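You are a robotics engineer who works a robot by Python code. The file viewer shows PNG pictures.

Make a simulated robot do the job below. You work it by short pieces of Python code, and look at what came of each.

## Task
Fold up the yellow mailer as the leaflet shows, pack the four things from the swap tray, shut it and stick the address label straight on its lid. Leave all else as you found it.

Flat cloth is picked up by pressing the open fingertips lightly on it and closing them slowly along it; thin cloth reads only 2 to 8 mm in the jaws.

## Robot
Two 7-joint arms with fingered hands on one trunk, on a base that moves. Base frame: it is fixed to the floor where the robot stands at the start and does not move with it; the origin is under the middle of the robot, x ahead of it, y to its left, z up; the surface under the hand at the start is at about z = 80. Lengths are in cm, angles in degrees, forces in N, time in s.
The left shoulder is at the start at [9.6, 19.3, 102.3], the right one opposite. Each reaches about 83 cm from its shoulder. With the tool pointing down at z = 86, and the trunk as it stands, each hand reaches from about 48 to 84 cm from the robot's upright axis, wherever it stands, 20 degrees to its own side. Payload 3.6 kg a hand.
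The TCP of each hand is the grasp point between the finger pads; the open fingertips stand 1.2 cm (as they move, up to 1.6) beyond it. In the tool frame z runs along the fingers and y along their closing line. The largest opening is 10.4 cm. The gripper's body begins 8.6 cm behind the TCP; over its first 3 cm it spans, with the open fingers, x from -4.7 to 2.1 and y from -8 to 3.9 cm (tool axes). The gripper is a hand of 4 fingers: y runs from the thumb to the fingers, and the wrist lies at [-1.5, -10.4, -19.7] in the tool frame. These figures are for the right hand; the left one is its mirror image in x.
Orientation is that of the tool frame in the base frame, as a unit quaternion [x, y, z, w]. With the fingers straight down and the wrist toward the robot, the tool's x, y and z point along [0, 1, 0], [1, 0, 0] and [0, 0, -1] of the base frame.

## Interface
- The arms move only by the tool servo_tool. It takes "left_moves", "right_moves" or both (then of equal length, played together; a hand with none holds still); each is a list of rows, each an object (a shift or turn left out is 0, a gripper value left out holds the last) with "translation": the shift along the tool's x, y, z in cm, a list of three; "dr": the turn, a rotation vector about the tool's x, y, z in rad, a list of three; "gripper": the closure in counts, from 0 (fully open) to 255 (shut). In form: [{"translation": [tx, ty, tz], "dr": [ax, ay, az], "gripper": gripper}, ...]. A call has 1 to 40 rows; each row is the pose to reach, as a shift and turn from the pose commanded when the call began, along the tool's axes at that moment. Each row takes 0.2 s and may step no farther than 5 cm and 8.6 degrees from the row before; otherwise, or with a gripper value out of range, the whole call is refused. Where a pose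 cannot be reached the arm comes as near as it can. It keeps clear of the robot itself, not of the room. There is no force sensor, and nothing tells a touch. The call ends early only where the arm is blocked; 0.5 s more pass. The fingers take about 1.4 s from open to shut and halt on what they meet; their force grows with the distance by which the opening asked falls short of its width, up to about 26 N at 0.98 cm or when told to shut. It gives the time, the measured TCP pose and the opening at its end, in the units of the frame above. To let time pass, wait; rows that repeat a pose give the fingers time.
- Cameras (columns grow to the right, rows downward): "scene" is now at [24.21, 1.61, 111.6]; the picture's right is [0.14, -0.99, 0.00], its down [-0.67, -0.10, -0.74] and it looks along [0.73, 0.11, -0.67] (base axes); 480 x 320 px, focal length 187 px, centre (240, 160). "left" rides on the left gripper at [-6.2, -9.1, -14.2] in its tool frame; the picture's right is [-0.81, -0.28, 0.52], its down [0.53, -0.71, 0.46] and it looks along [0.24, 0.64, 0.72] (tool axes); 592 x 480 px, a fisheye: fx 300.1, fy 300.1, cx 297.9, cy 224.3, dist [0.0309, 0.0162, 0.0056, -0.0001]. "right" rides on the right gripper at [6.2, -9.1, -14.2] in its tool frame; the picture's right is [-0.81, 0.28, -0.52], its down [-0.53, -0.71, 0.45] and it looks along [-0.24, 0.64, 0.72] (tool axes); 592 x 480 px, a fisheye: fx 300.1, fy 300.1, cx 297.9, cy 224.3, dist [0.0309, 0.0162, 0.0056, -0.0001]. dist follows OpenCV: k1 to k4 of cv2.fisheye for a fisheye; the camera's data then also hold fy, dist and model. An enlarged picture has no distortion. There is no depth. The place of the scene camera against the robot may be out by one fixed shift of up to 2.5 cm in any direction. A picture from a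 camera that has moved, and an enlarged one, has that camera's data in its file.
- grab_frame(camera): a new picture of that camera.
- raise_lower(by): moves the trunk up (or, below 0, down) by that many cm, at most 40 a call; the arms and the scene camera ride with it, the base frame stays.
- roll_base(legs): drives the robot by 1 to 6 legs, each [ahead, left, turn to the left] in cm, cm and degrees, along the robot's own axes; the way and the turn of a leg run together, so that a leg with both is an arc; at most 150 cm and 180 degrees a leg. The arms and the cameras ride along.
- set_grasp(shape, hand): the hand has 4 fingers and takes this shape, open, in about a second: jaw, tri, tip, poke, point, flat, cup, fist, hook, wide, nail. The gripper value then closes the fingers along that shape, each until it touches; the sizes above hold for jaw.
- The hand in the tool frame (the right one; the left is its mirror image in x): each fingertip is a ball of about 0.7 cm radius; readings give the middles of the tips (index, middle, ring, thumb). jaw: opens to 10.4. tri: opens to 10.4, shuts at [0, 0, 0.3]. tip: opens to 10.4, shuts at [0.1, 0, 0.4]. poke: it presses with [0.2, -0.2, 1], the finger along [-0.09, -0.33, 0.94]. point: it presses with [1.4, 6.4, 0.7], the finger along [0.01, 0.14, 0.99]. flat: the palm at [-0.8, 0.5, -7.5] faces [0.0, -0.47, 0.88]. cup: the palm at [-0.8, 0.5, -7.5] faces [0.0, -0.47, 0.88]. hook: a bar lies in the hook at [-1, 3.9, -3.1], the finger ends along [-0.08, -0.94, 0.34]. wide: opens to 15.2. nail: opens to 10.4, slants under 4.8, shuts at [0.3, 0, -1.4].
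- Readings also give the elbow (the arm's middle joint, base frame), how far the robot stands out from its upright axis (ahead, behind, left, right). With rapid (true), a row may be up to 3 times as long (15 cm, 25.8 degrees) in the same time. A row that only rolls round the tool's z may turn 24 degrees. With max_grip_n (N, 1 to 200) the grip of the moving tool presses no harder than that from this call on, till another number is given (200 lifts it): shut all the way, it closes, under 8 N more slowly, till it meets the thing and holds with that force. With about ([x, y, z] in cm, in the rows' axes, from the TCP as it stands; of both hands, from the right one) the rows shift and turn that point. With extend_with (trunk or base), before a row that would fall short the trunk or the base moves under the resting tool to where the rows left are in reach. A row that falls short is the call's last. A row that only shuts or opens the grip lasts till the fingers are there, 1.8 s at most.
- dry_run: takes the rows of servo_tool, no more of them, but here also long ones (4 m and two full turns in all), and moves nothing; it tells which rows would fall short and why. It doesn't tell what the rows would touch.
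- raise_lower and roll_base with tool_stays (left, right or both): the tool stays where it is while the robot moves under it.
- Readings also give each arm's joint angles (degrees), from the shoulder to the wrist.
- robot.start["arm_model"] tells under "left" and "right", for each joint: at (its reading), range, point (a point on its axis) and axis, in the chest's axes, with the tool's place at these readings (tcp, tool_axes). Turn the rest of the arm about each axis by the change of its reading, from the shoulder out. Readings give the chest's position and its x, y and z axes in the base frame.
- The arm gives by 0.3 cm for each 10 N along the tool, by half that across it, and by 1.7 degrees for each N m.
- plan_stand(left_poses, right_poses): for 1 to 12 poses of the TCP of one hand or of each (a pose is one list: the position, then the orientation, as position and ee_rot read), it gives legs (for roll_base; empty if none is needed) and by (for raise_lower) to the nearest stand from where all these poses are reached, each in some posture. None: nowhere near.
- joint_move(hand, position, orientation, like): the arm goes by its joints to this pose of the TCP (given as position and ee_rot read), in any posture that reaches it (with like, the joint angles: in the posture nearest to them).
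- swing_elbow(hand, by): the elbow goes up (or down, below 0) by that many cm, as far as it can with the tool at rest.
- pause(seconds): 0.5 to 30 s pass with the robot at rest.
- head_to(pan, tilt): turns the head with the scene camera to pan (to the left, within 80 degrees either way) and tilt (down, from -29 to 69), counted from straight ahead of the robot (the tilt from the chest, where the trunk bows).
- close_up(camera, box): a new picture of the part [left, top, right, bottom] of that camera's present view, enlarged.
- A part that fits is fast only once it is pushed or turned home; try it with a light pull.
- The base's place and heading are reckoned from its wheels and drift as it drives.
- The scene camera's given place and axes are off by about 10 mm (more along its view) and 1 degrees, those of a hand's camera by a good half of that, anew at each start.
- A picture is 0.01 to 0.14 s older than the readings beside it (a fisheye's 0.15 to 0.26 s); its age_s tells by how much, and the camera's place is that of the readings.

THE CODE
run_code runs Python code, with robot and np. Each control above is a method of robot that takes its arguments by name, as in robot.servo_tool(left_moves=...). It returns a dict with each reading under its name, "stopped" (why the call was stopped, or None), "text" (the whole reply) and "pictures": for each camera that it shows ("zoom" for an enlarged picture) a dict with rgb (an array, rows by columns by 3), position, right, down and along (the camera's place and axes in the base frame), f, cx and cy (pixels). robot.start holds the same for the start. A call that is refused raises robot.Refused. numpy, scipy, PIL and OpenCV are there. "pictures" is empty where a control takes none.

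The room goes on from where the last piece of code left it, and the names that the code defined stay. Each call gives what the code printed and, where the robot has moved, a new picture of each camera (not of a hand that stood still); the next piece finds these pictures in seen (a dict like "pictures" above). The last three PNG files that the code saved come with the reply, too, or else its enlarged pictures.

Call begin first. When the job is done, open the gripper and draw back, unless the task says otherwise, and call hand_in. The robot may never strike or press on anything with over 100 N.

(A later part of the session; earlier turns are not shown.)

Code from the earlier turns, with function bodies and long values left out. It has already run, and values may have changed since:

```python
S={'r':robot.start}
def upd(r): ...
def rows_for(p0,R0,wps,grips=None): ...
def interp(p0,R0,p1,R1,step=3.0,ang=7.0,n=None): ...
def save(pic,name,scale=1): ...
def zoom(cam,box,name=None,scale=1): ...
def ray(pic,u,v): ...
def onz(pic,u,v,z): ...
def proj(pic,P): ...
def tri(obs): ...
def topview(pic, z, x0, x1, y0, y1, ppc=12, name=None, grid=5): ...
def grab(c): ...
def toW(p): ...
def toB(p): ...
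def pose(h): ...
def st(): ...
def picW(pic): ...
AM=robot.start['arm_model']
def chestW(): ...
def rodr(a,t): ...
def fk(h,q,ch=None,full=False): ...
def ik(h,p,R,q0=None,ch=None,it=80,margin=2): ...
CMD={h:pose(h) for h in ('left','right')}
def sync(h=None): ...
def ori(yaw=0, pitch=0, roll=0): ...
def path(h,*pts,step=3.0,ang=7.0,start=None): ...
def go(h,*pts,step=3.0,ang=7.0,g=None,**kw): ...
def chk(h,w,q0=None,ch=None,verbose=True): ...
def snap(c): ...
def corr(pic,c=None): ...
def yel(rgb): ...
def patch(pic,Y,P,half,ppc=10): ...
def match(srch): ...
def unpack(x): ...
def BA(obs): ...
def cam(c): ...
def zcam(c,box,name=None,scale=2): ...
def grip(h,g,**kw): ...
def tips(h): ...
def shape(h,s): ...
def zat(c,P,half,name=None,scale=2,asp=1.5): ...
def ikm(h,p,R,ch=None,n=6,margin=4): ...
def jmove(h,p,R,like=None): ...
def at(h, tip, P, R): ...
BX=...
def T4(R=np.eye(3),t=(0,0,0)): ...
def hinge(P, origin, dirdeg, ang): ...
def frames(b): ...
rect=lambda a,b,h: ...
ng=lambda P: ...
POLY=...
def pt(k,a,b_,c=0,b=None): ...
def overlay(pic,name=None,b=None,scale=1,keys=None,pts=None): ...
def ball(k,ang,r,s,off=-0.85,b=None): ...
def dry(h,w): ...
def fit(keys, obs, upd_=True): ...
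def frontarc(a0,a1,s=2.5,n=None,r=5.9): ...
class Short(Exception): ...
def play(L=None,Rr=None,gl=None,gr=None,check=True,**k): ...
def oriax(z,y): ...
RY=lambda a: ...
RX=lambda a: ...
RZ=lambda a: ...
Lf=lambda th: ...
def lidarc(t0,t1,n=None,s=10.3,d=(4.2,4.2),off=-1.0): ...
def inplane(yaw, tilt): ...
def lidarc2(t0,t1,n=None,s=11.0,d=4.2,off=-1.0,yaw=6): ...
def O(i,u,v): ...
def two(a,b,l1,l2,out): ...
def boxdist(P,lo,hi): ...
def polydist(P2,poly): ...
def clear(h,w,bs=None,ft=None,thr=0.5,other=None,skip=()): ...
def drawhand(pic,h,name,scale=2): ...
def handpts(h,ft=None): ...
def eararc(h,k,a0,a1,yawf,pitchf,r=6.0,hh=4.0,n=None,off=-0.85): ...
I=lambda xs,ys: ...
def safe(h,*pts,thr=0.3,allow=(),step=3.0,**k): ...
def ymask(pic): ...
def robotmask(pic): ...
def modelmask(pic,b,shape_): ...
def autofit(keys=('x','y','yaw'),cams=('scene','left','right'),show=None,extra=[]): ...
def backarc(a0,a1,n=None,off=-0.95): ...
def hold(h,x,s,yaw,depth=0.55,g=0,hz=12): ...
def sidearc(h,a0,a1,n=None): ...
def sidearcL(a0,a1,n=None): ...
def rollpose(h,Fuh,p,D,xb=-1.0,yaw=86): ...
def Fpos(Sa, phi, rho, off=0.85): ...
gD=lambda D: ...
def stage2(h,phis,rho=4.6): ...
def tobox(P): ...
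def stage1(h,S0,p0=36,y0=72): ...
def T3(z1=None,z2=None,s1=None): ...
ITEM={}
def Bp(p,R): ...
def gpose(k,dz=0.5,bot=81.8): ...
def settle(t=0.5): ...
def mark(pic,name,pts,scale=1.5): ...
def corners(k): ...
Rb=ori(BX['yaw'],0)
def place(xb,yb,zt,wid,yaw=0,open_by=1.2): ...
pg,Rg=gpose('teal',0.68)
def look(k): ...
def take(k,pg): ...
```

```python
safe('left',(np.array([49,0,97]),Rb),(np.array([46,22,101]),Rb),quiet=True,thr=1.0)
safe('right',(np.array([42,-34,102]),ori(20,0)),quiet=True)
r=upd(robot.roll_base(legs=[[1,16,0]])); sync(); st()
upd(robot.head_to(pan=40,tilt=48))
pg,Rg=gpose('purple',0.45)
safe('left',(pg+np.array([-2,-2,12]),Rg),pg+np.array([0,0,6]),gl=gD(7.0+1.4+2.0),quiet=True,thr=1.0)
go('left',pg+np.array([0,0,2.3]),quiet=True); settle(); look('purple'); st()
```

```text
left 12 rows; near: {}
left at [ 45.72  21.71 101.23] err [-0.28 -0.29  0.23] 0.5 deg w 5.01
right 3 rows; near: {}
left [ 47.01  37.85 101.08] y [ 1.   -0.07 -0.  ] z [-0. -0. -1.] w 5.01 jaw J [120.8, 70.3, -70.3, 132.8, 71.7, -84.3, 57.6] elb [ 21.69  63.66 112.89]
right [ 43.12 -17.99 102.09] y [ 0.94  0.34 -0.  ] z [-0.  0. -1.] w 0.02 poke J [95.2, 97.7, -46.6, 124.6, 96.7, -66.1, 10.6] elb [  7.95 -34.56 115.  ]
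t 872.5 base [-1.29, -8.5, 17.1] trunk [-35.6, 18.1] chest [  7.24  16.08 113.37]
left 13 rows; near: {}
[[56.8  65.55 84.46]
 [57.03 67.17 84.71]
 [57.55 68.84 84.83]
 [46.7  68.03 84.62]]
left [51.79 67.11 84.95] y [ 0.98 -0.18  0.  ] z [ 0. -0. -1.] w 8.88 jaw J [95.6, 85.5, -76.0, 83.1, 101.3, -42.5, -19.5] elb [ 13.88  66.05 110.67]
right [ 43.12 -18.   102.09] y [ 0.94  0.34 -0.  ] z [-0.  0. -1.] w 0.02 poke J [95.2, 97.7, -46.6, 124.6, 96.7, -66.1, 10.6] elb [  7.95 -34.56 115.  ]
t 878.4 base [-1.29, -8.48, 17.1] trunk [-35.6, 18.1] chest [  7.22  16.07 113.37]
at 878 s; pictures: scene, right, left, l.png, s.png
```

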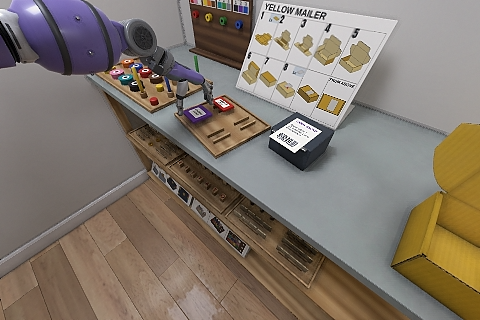

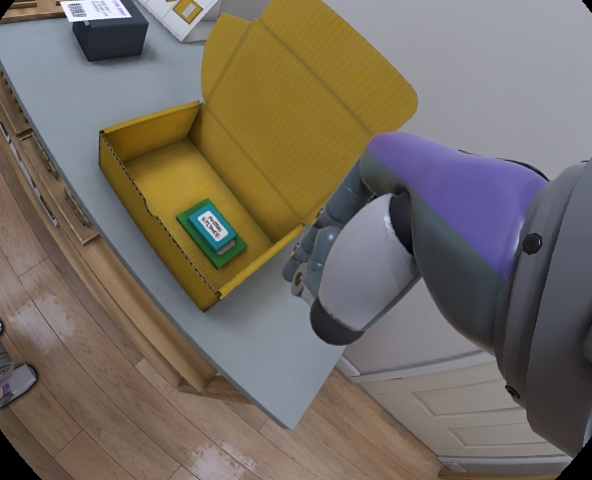

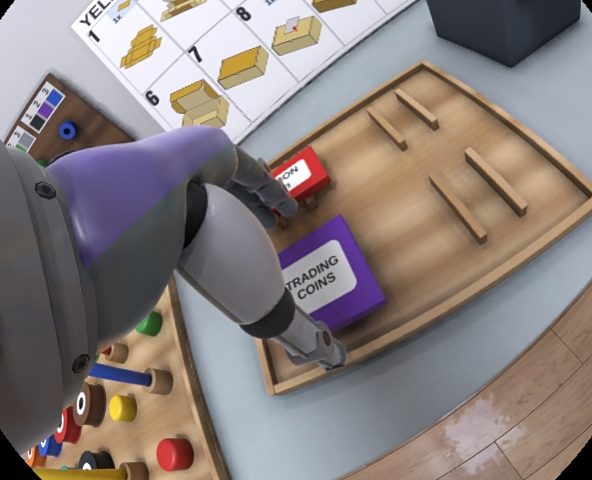

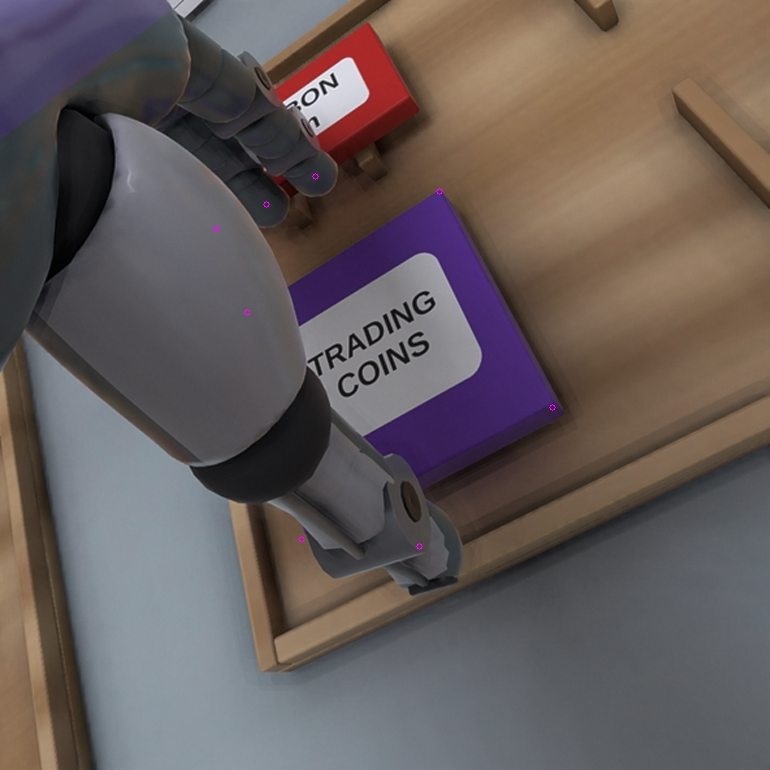

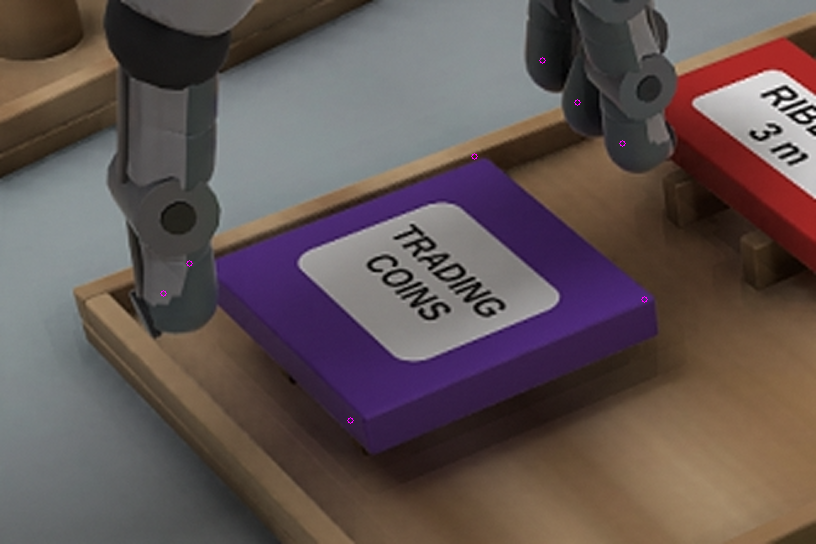

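```python
take('purple',pg+np.array([0.1,0,0]))
```

```text
[[57.13 65.6  82.13]
 [57.43 67.39 82.23]
 [57.88 68.89 82.5 ]
 [47.03 68.09 82.29]]
w 6.45
w 6.45
at 883 s; pictures: scene, left, s.png
```

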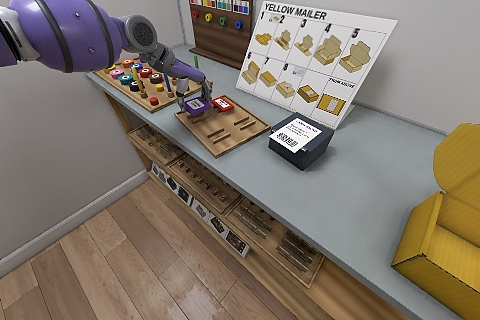

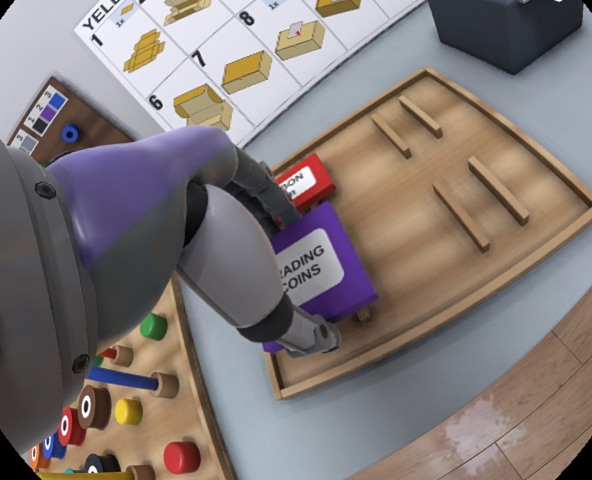

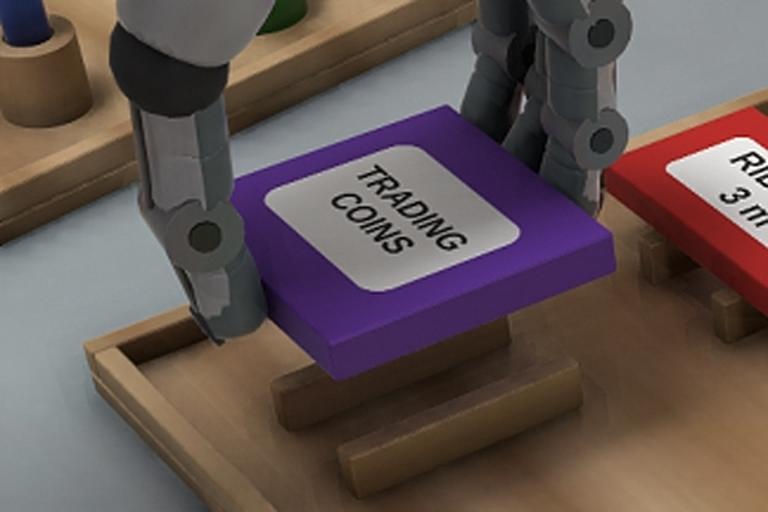

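```python
safe('right',(np.array([42,-28,101]),ori(10,0)),quiet=True)
upd(robot.head_to(pan=-12,tilt=50))
safe('left',pg+np.array([-1,-2,13]),(np.array([50,35,96]),Rb),(np.array([52,2,95]),Rb),quiet=True,thr=1.0); settle()
pics=autofit(('x','y','yaw','B','L'),show=('scene','left')); st()
```

```text
right 4 rows; near: {}
left 27 rows; near: {}
{'x': 52.93, 'y': -4.61, 'yaw': -3.39, 'B': 82.41, 'L': 4.53}
left [51.97  2.15 95.01] y [ 1.   -0.07 -0.  ] z [-0.  0. -1.] w 6.42 jaw J [115.8, 0.2, -79.6, 93.8, 47.6, -97.7, 82.1] elb [ 40.29  32.72 109.62]
right [ 41.77 -27.93 100.95] y [0.98 0.17 0.  ] z [ 0. -0. -1.] w 0.02 poke J [93.8, 108.6, -53.6, 115.4, 101.9, -58.3, 0.2] elb [  3.04 -33.68 117.2 ]
t 892.3 base [-1.29, -8.48, 17.1] trunk [-35.6, 18.1] chest [  7.28  16.09 113.25]
at 892 s; pictures: scene, right, left, fit.png
```

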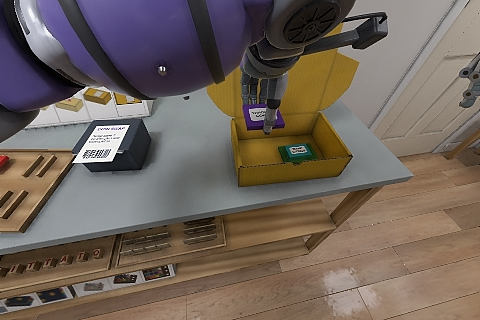

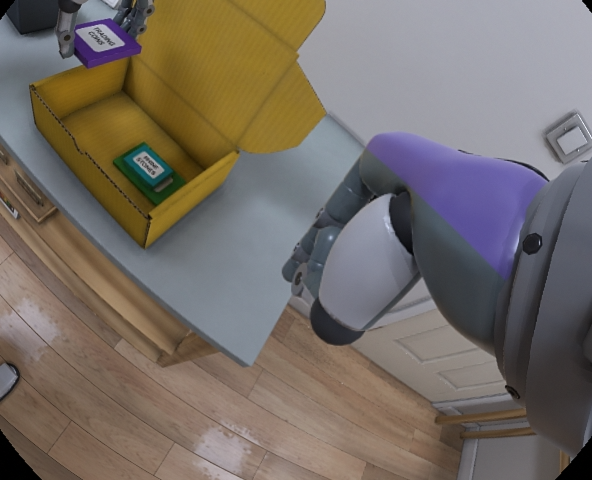

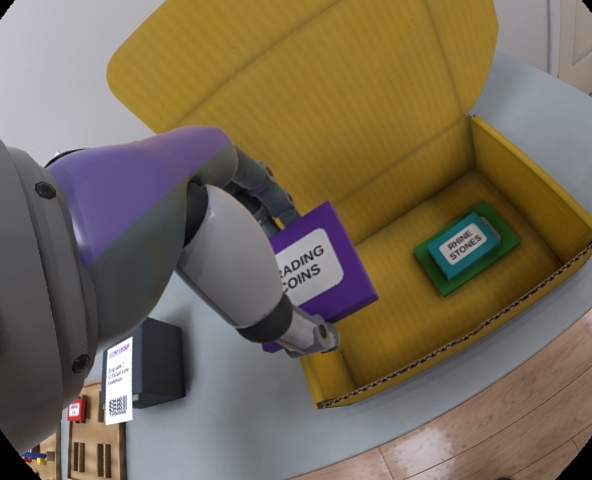

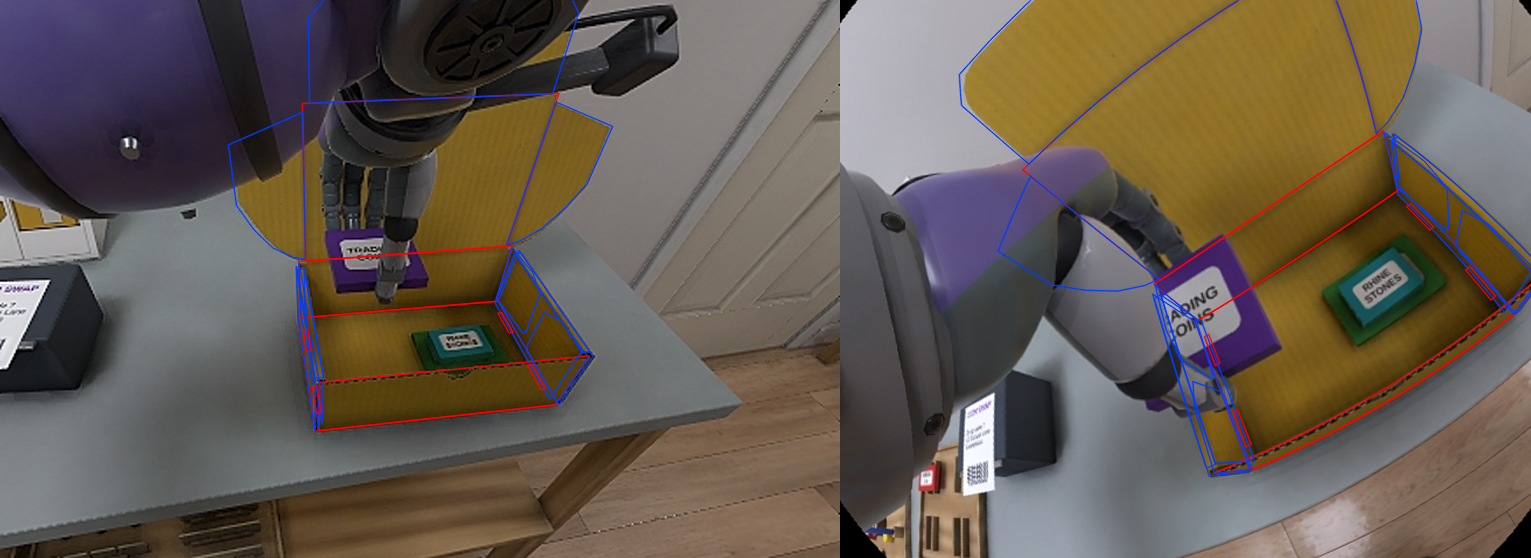

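```python
pl_=pics['left']
G=[np.round(tobox(onz(pl_,u,v,80.95)),2) for u,v in ((414,250),(484,200),(519,240),(444,295))]; print(G)
yl=max(G[0][1],G[3][1]); yp=max(4.8,yl+0.8+3.5); print(yp); assert yp<5.8
place(0.2,yp,81.3,7.0)
zat('left',pt('floor',0,0,0),130,'l.png',1.3)
```

```text
[array([ 2.8 , -0.11,  0.83]), array([ 3.08, -9.  ,  0.83]), array([-2.42, -9.03,  0.83]), array([-2.77, -0.26,  0.83])]
4.8
left 6 rows; near: {}
[[ 3.9   4.16  1.16]
 [ 3.88  5.82  1.19]
 [ 3.85  7.34  1.39]
 [-4.18  4.69  1.18]]
at 898 s; pictures: scene, left, l.png
```

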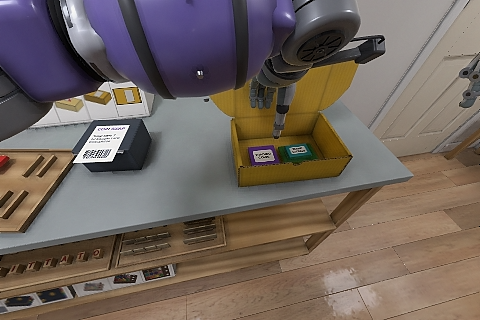

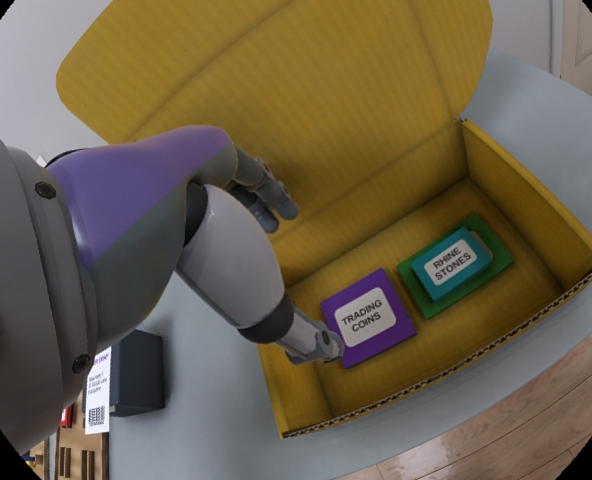

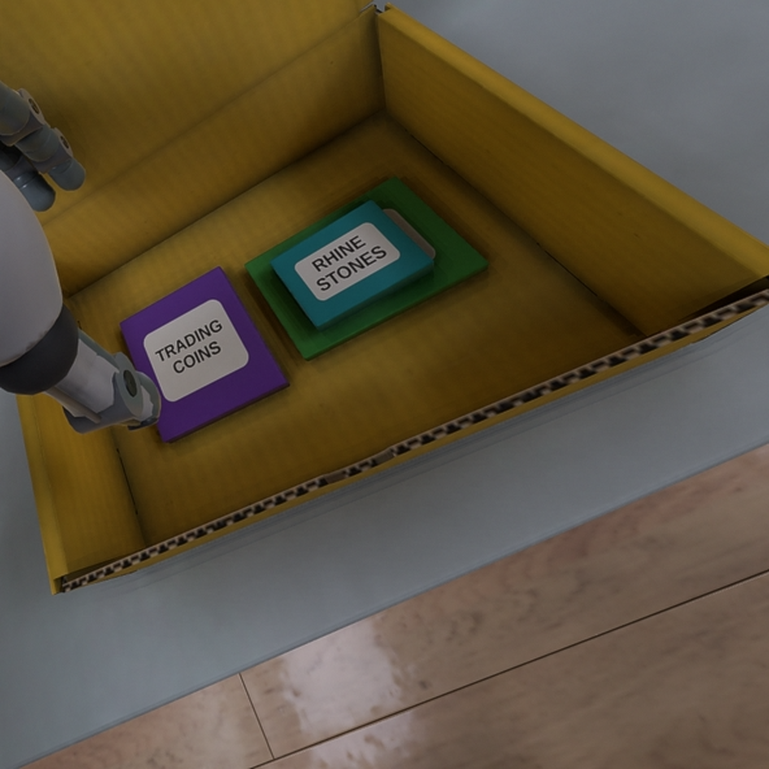

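```python
pg,Rg=gpose('red',0.6)
upd(robot.head_to(pan=40,tilt=48))
safe('left',(np.array([51,3,96]),Rb),(np.array([50,35,96]),Rb),(pg+np.array([-4,-3,11]),Rg),pg+np.array([0,0,5]),gl=gD(4.2+1.4+2.2),quiet=True,thr=1.0)
go('left',pg+np.array([0,0,1.8]),quiet=True); settle(); look('red'); st()
```

```text
left 26 rows; near: {}
[[65.17 63.89 84.18]
 [65.54 65.61 84.21]
 [65.98 67.21 84.6 ]
 [57.66 65.97 84.19]]
left [61.55 65.19 84.54] y [ 0.98 -0.19  0.  ] z [ 0.  0. -1.] w 6.21 jaw J [100.6, 65.8, -73.9, 60.7, 97.5, -48.4, -22.7] elb [ 23.47  62.6  107.67]
right [ 41.77 -27.93 100.95] y [0.98 0.17 0.  ] z [ 0. -0. -1.] w 0.02 poke J [95.7, 108.2, -55.5, 115.5, 101.0, -58.6, 0.4] elb [  2.93 -33.78 117.1 ]
t 906.7 base [-1.29, -8.48, 17.1] trunk [-35.6, 18.1] chest [  7.26  16.07 113.54]
at 907 s; pictures: scene, left, l.png, s.png
```

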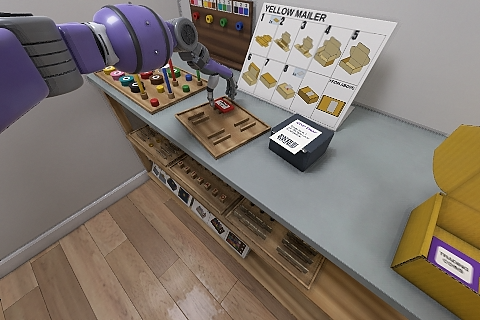

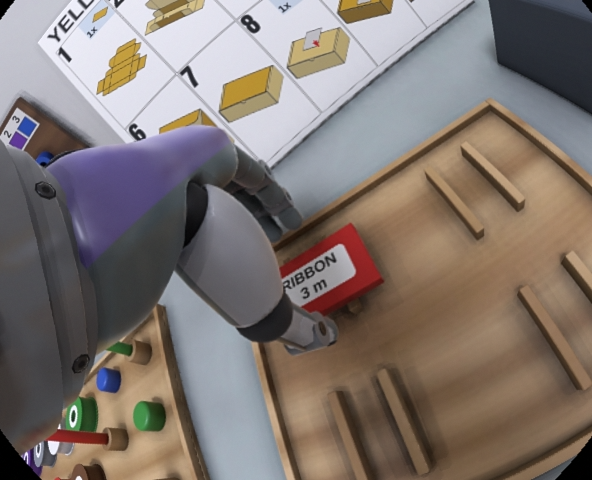

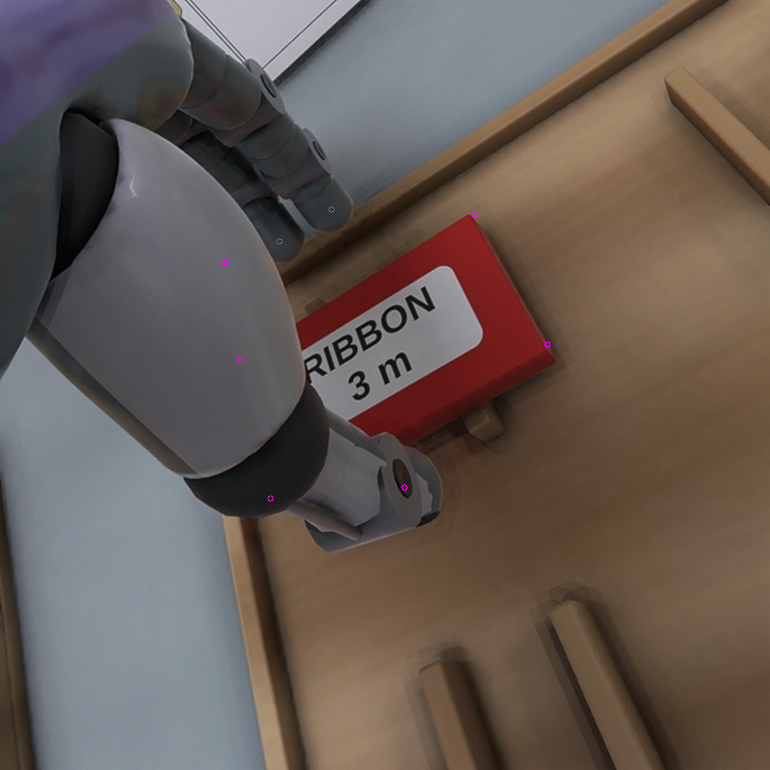

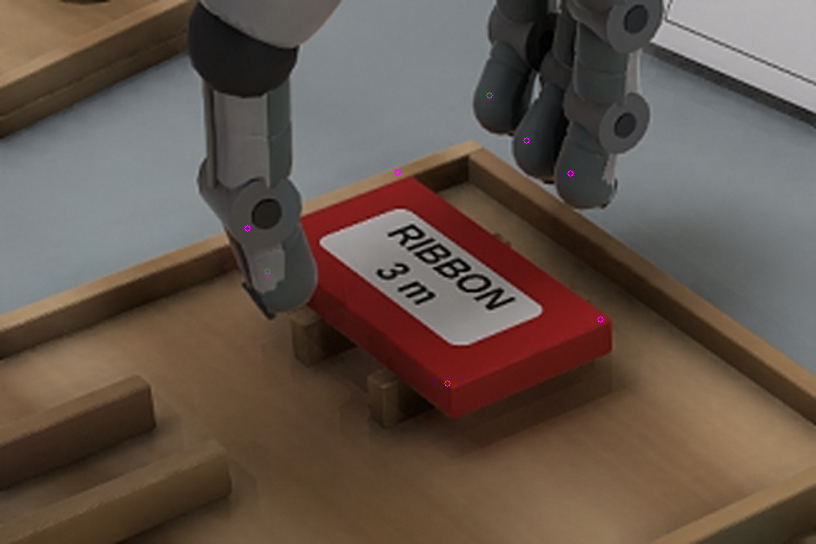

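```python
take('red',pg+np.array([0,0,-0.05]))
```

```text
[[65.24 63.89 82.38]
 [65.61 65.61 82.41]
 [66.05 67.21 82.8 ]
 [57.73 65.97 82.39]]
w 4.03
w 4.0
at 911 s; pictures: scene, left, s.png
```

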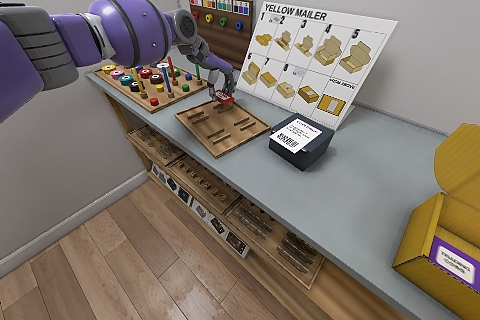

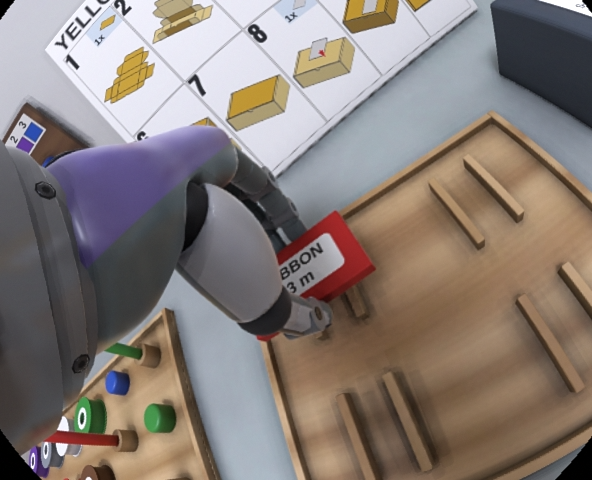

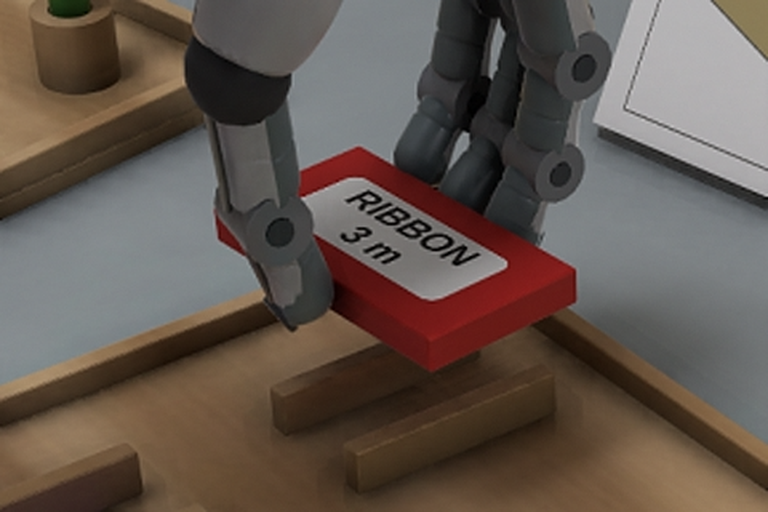

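```python
upd(robot.head_to(pan=-12,tilt=50))
safe('left',pg+np.array([-4,-3,13]),(np.array([50,35,96]),Rb),(np.array([52,2,95]),Rb),quiet=True,thr=1.0)
place(0.2,4.4,82.0,4.2)
zat('left',pt('floor',0,0,0),130,'l.png',1.3)
```

```text
left 26 rows; near: {}
left 5 rows; near: {}
[[ 2.92  3.53  1.94]
 [ 2.76  5.22  1.9 ]
 [ 2.67  6.92  2.34]
 [-2.65  4.2   2.06]]
at 925 s; pictures: scene, left, l.png
```

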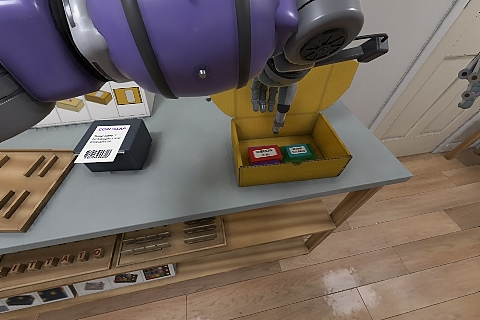

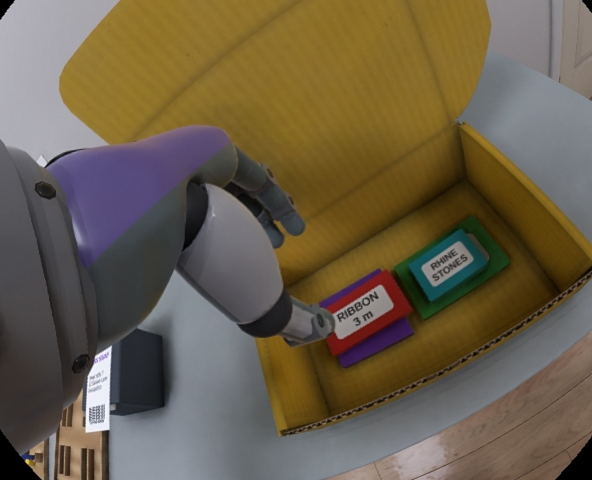

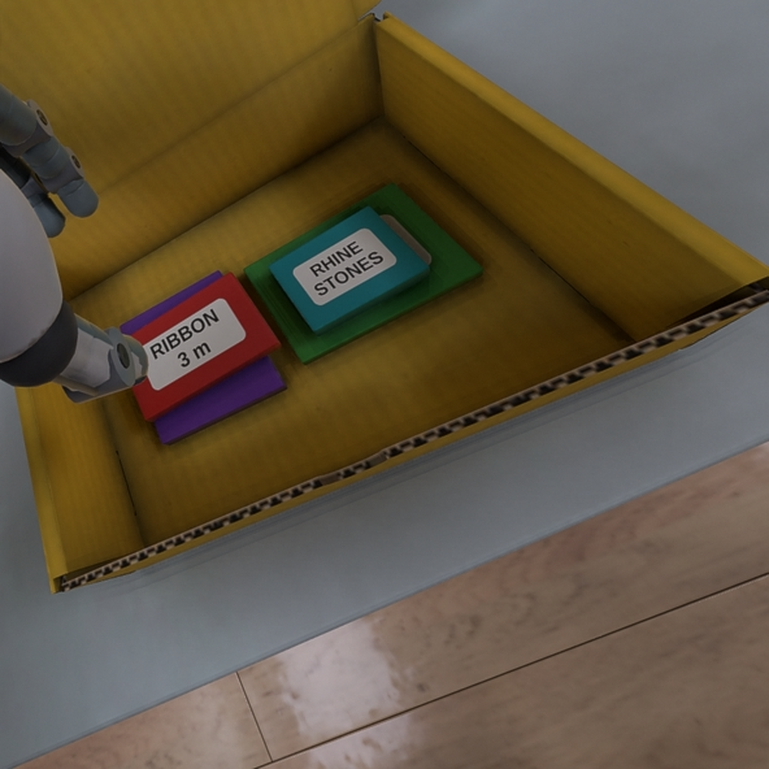

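```python
safe('left',(np.array([50,3,98]),Rb),(np.array([46,34,102]),ori(-20,0)),quiet=True,thr=1.0)
safe('right',(np.array([45,-4,103]),ori(30,0)),quiet=True,thr=1.0)
r=upd(robot.roll_base(legs=[[-1,-20,0]])); sync()
upd(robot.head_to(pan=0,tilt=42)); shape('right','jaw'); settle(); st()
pics=autofit(('x','y','yaw','B','L','T','DL','DR'),show=('scene','right'))
```

```text
left 14 rows; near: {}
right 9 rows; near: {}
left [ 45.01  13.99 102.19] y [ 0.94 -0.34 -0.  ] z [ 0.  0. -1.] w 5.39 jaw J [122.5, 67.4, -69.2, 132.6, 78.5, -79.8, 46.2] elb [ 22.44  43.32 113.55]
right [ 44.04 -23.98 102.93] y [ 0.87  0.5  -0.  ] z [-0. -0. -1.] w 9.8 jaw J [99.7, 68.8, -41.2, 130.5, 84.7, -84.4, 28.4] elb [ 21.2  -51.4  109.04]
t 935.1 base [3.68, -27.93, 17.2] trunk [-35.4, 18.2] chest [  6.42  -3.9  113.13]
{'x': 53.15, 'y': -4.64, 'yaw': -3.3, 'B': 79.8, 'L': 6.92, 'T': 4.8, 'DL': -3.29, 'DR': 2.45}
at 935 s; pictures: scene, right, left, fit.png
```

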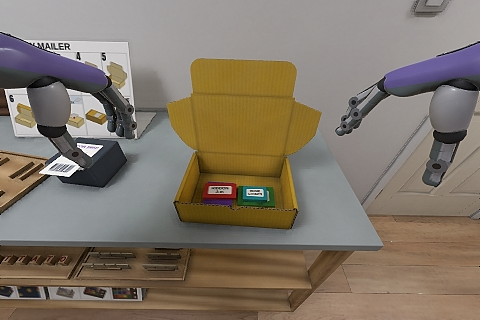

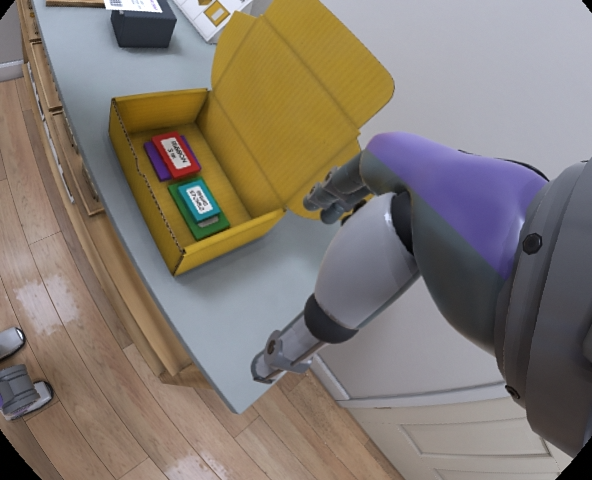

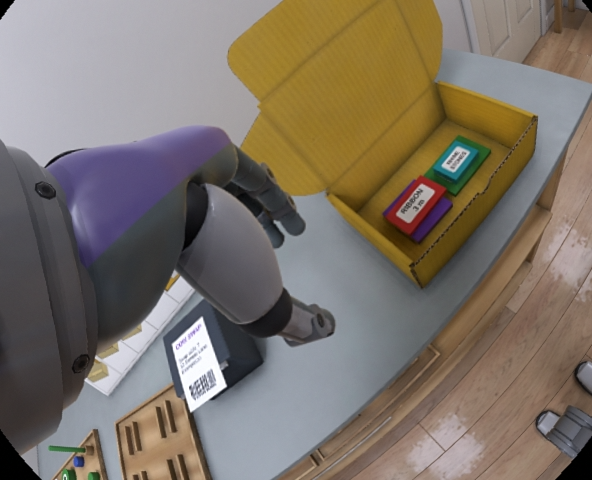

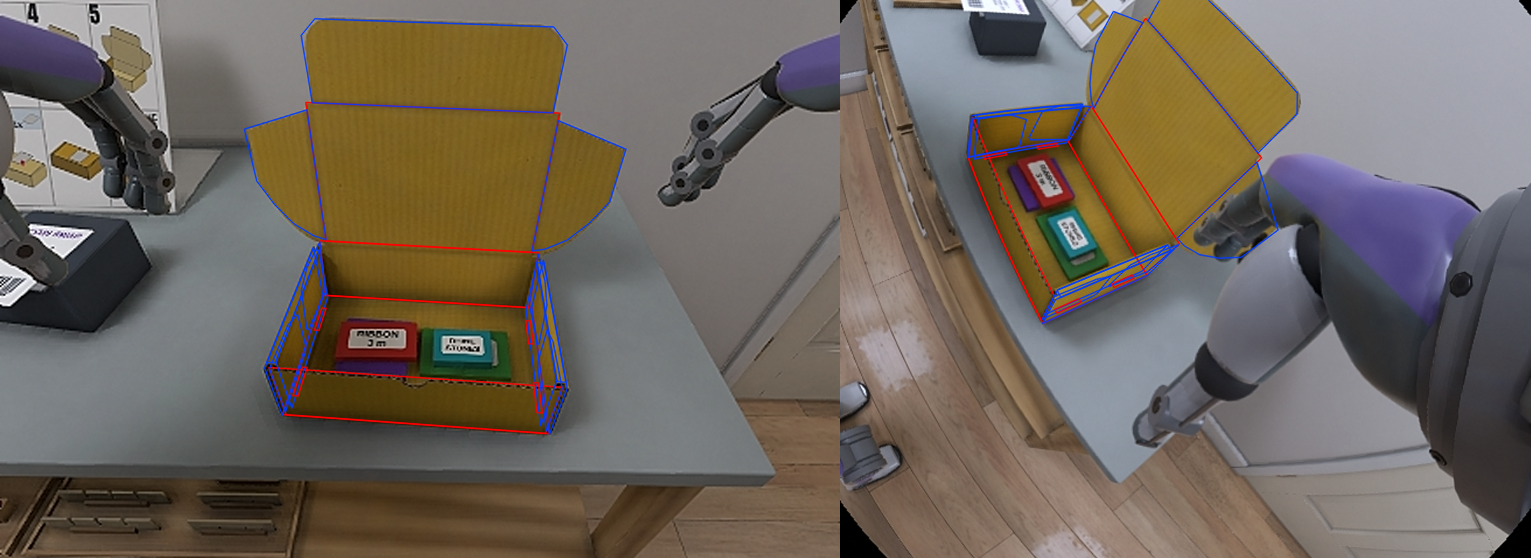

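```python
zr=zat('right',pt('floor',7.7,-12,6),40); overlay(zr,'r.png',scale=1.4); save(zr,'r0.png',1.4)
zl=zat('left',pt('floor',7.7,12,6),45); save(zl,'l0.png',1.4)
print(AM['left']['range']); print(POLY['T'],POLY['L'])
```

```text
[[-66.0, 170.0], [-23.0, 147.0], [-147.0, 147.0], [2.0, 144.0], [-164.0, 164.0], [-115.0, 115.0], [-172.0, 172.0]]
[(0, -10.5), (5.5, -10.5), (6.75, -9.2), (6.75, 9.2), (5.5, 10.5), (0, 10.5)] [(0, -11.08), (14.96, -11.08), (14.96, 11.08), (0, 11.08)]
at 935 s; pictures: r.png, r0.png, l0.png
```

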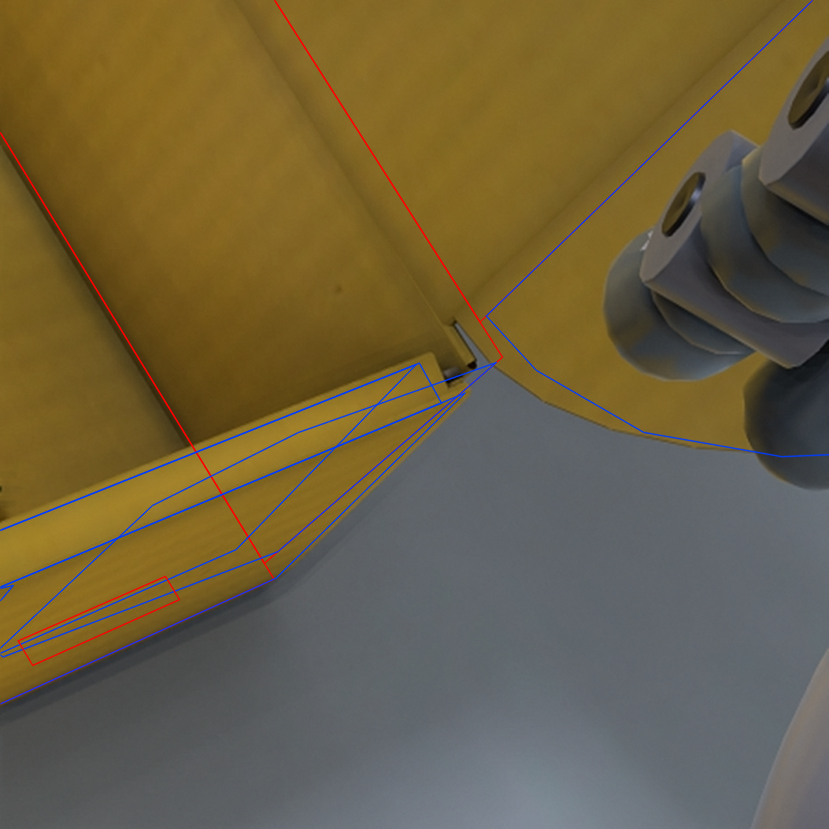

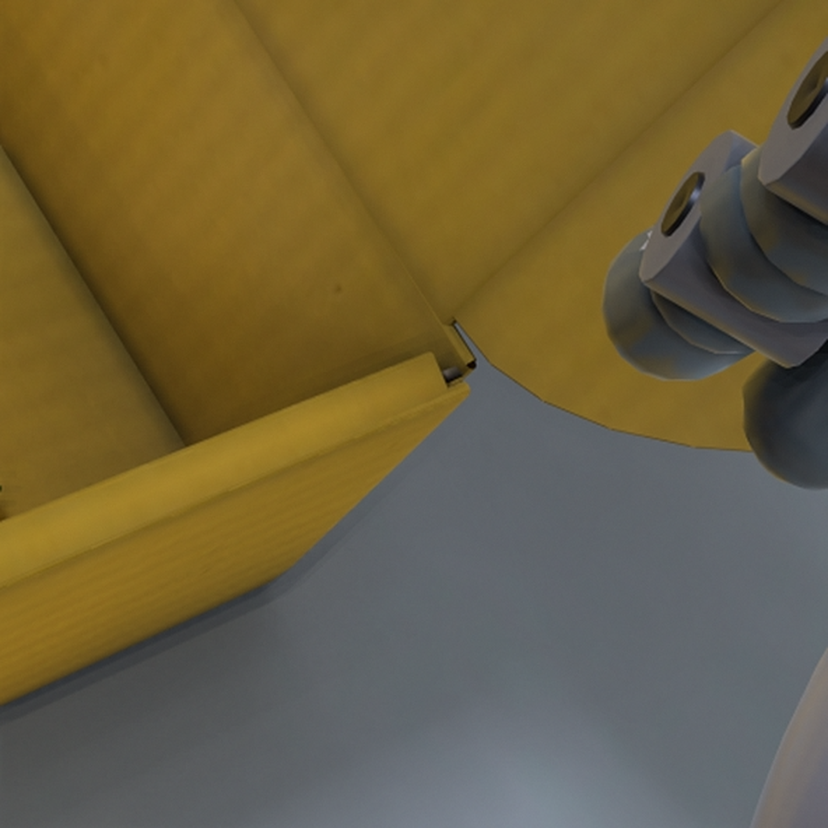

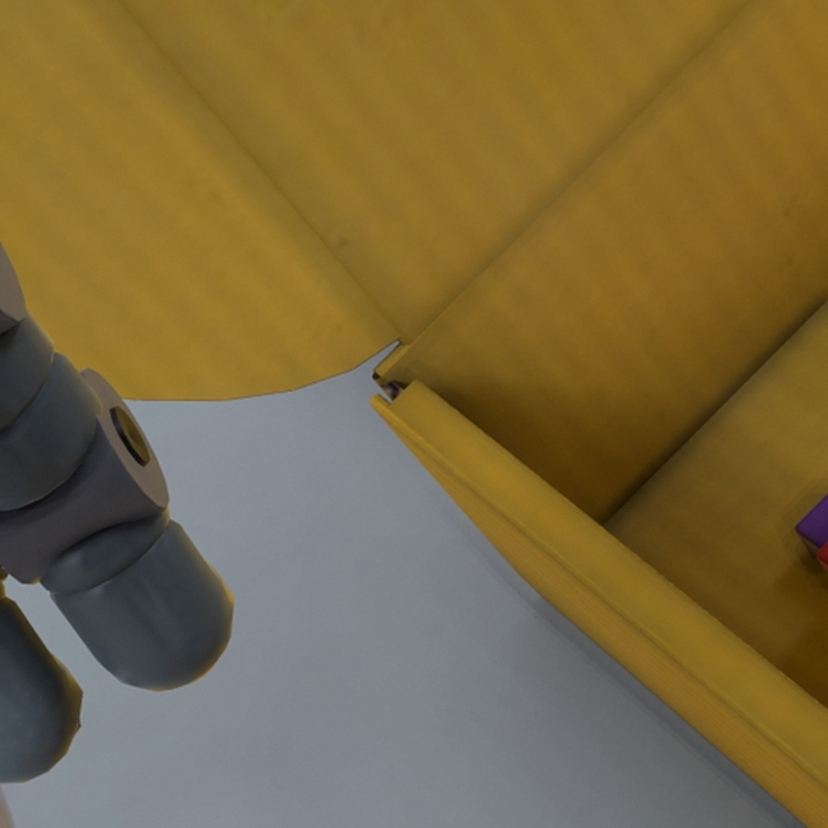

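```python
BX.update(B=88,L=-2,T=0,DL=0,DR=0)
pics=autofit(('x','y','yaw','L','T','DL','DR'),show=('scene','left'))
print(np.round(frames(BX)['L'],2)); print(np.round(frames(BX)['T'],2)); print(np.round(frames(BX)['DL'],2)); print(POLY['DR'])
```

```text
{'x': 53.17, 'y': -4.69, 'yaw': -3.07, 'L': -3.43, 'T': 7.18, 'DL': -12.89, 'DR': -3.66}
[[ 0.09  0.05 -0.99 61.12]
 [-0.01  1.    0.05 -5.11]
 [ 1.    0.    0.09 87.39]
 [ 0.    0.    0.    1.  ]]
[[ -0.03   0.05  -1.    62.53]
 [  0.     1.     0.05  -5.19]
 [  1.     0.    -0.03 102.28]
 [  0.     0.     0.     1.  ]]
[[ 0.27 -0.09 -0.96 61.71]
 [ 0.96  0.01  0.27  5.95]
 [-0.02 -1.    0.09 87.39]
 [ 0.    0.    0.    1.  ]]
[(0, 0.2), (1.3, 0.55), (3.3, 1.9), (5.0, 4.1), (6.35, 6.7), (6.35, 12.1), (0, 14.3)]
at 935 s; pictures: fit.png
```

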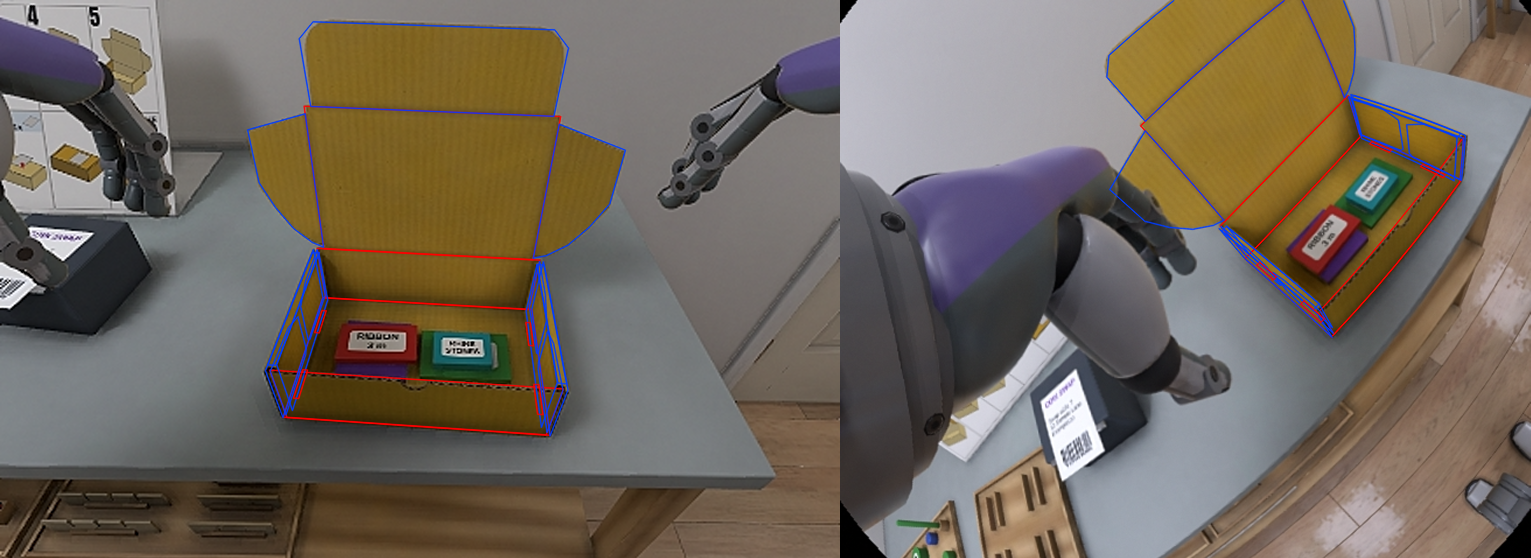

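```python
ZS=zat('scene',pt('L',9,0),80,'s.png',2); ZL=zat('left',pt('L',9,0),125,'l.png',1.6); ZR=zat('right',pt('L',9,0),135,'r.png',1.6)
```

```text
at 935 s; pictures: s.png, l.png, r.png
```

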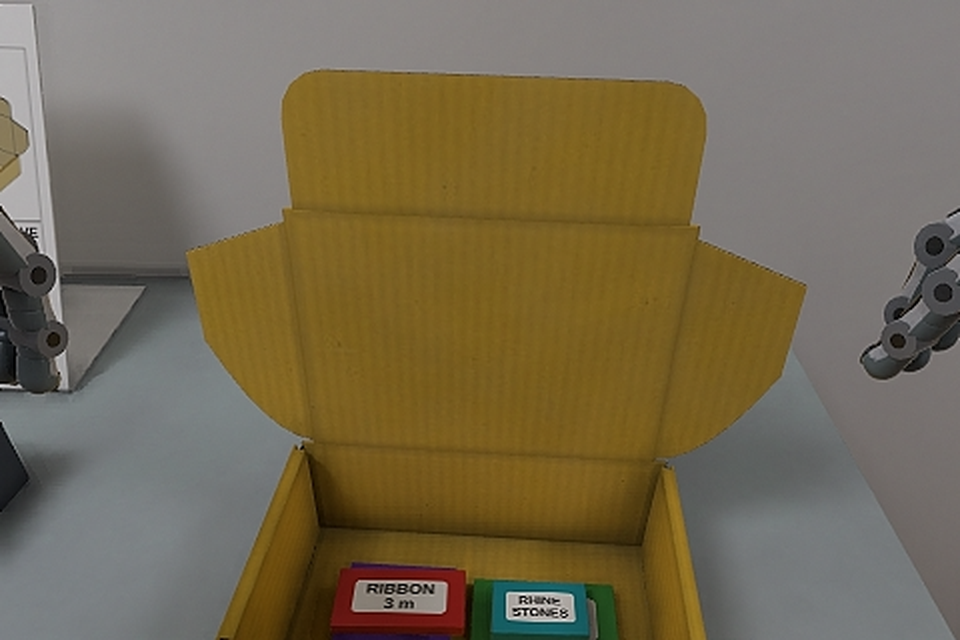

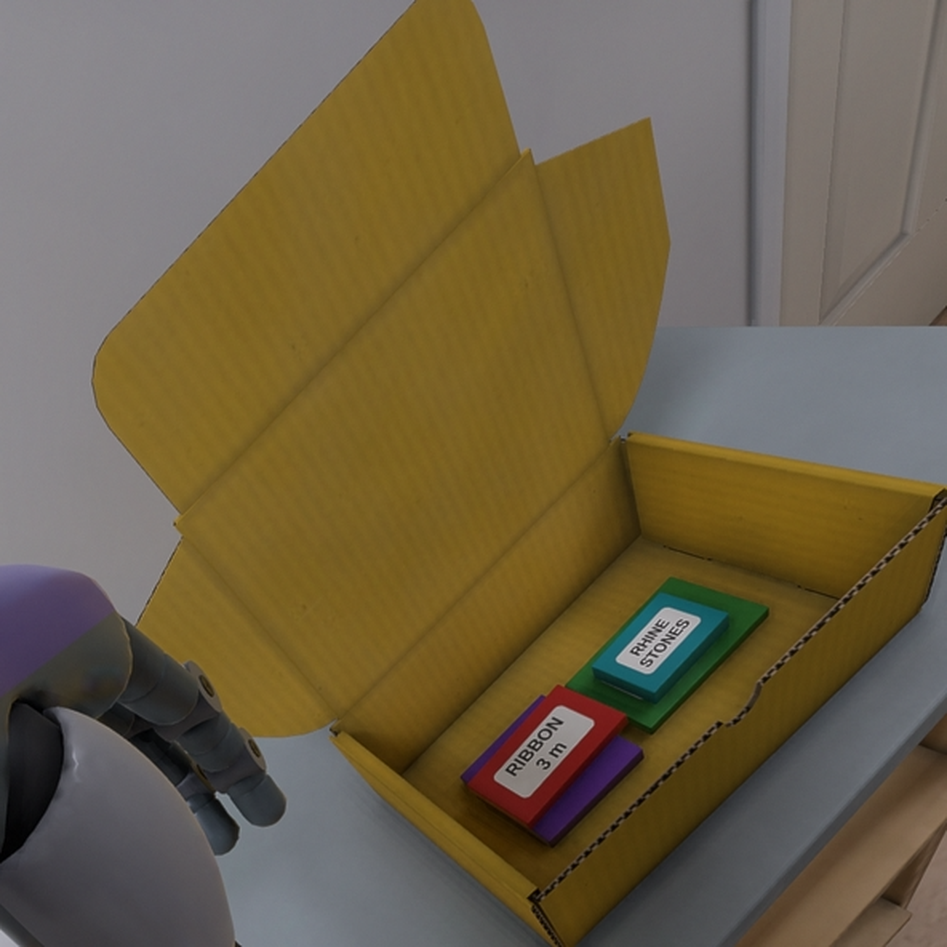

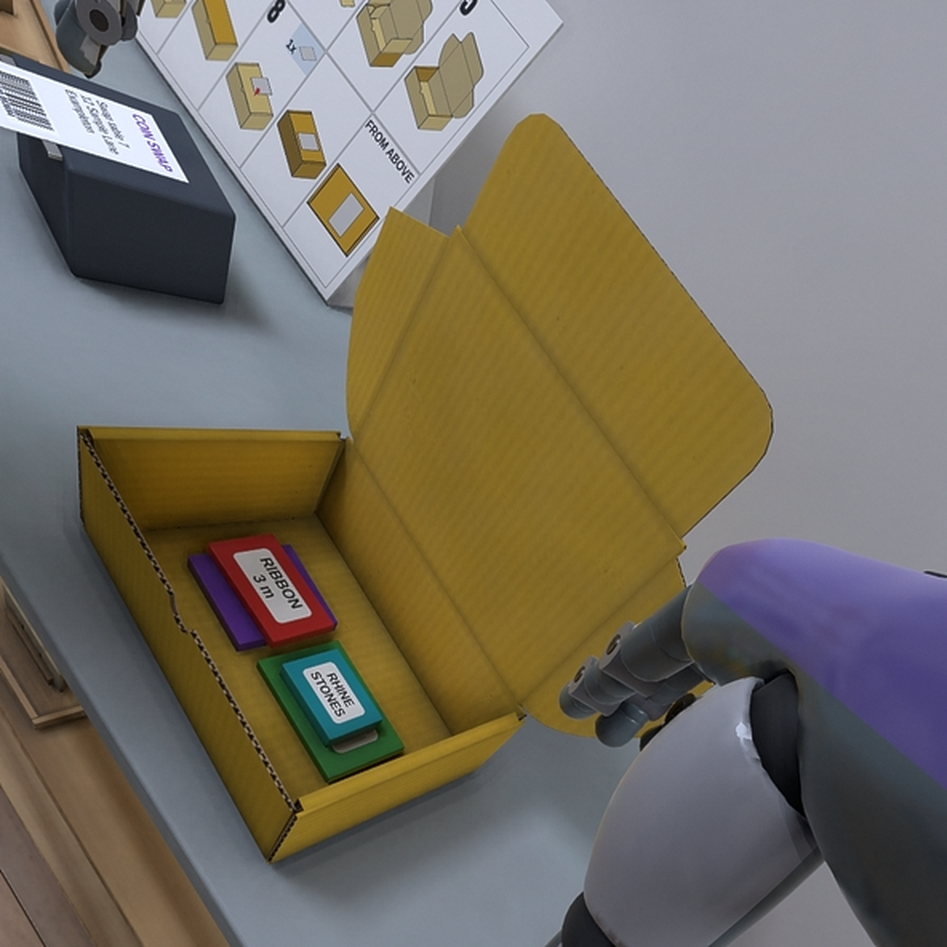

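```python
def T3(s=None,l=None,r=None):
    o=[]
    if s: o.append((ZS,(s[0]+.5)/2-.5,(s[1]+.5)/2-.5))
    if l: o.append((ZL,(l[0]+.5)/1.6-.5,(l[1]+.5)/1.6-.5))
    if r: o.append((ZR,(r[0]+.5)/1.6-.5,(r[1]+.5)/1.6-.5))
    P,res=tri(o); return np.round(tobox(P),2),np.round(res,2)
for n,a in dict(lidL=((283,209),(174,523),(457,226)),lidR=((700,227),(528,149),(685,547)),DLtop=((187,251),None,(389,207)),DRtop=((806,286),(650,118),None),DRlow=((782,374),(669,244),None),
  hingeL=((314,441),(335,721),(355,441)),hingeR=((655,459),(614,437),(520,705)),FL=(None,(532,901),(79,428)),FR=(None,None,None)).items():
    if sum(x is not None for x in a)>1: print(n,*T3(*a))
print([np.round(tobox(pt(*a)),2) for a in (('L',14.96,11.08),('L',14.96,-11.08),('DL',6.35,-12.1),('DR',6.35,12.1),('L',0,11.08))])
```

```text
lidL [ 9.54 10.92 22.2 ] [0.06 0.02 0.08]
lidR [  9.45 -11.02  22.19] [0.09 0.04 0.1 ]
DLtop [ 9.96 16.97 19.3 ] [0.01 0.01]
DRtop [  9.05 -17.28  19.23] [0.03 0.03]
DRlow [  8.77 -17.47  13.73] [0.06 0.06]
hingeL [ 8.24 11.1   7.39] [0.19 0.11 0.18]
hingeR [  7.67 -11.09   7.81] [0.1  0.06 0.07]
FL [-7.91 11.96  7.57] [0.01 0.01]
[array([ 9.37, 11.08, 22.16]), array([  9.37, -11.08,  22.16]), array([10.51, 17.27, 19.18]), array([  9.5 , -17.42,  19.27]), array([ 7.95, 11.08,  7.27])]
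at 935 s; pictures: none, as the robot has not moved
```

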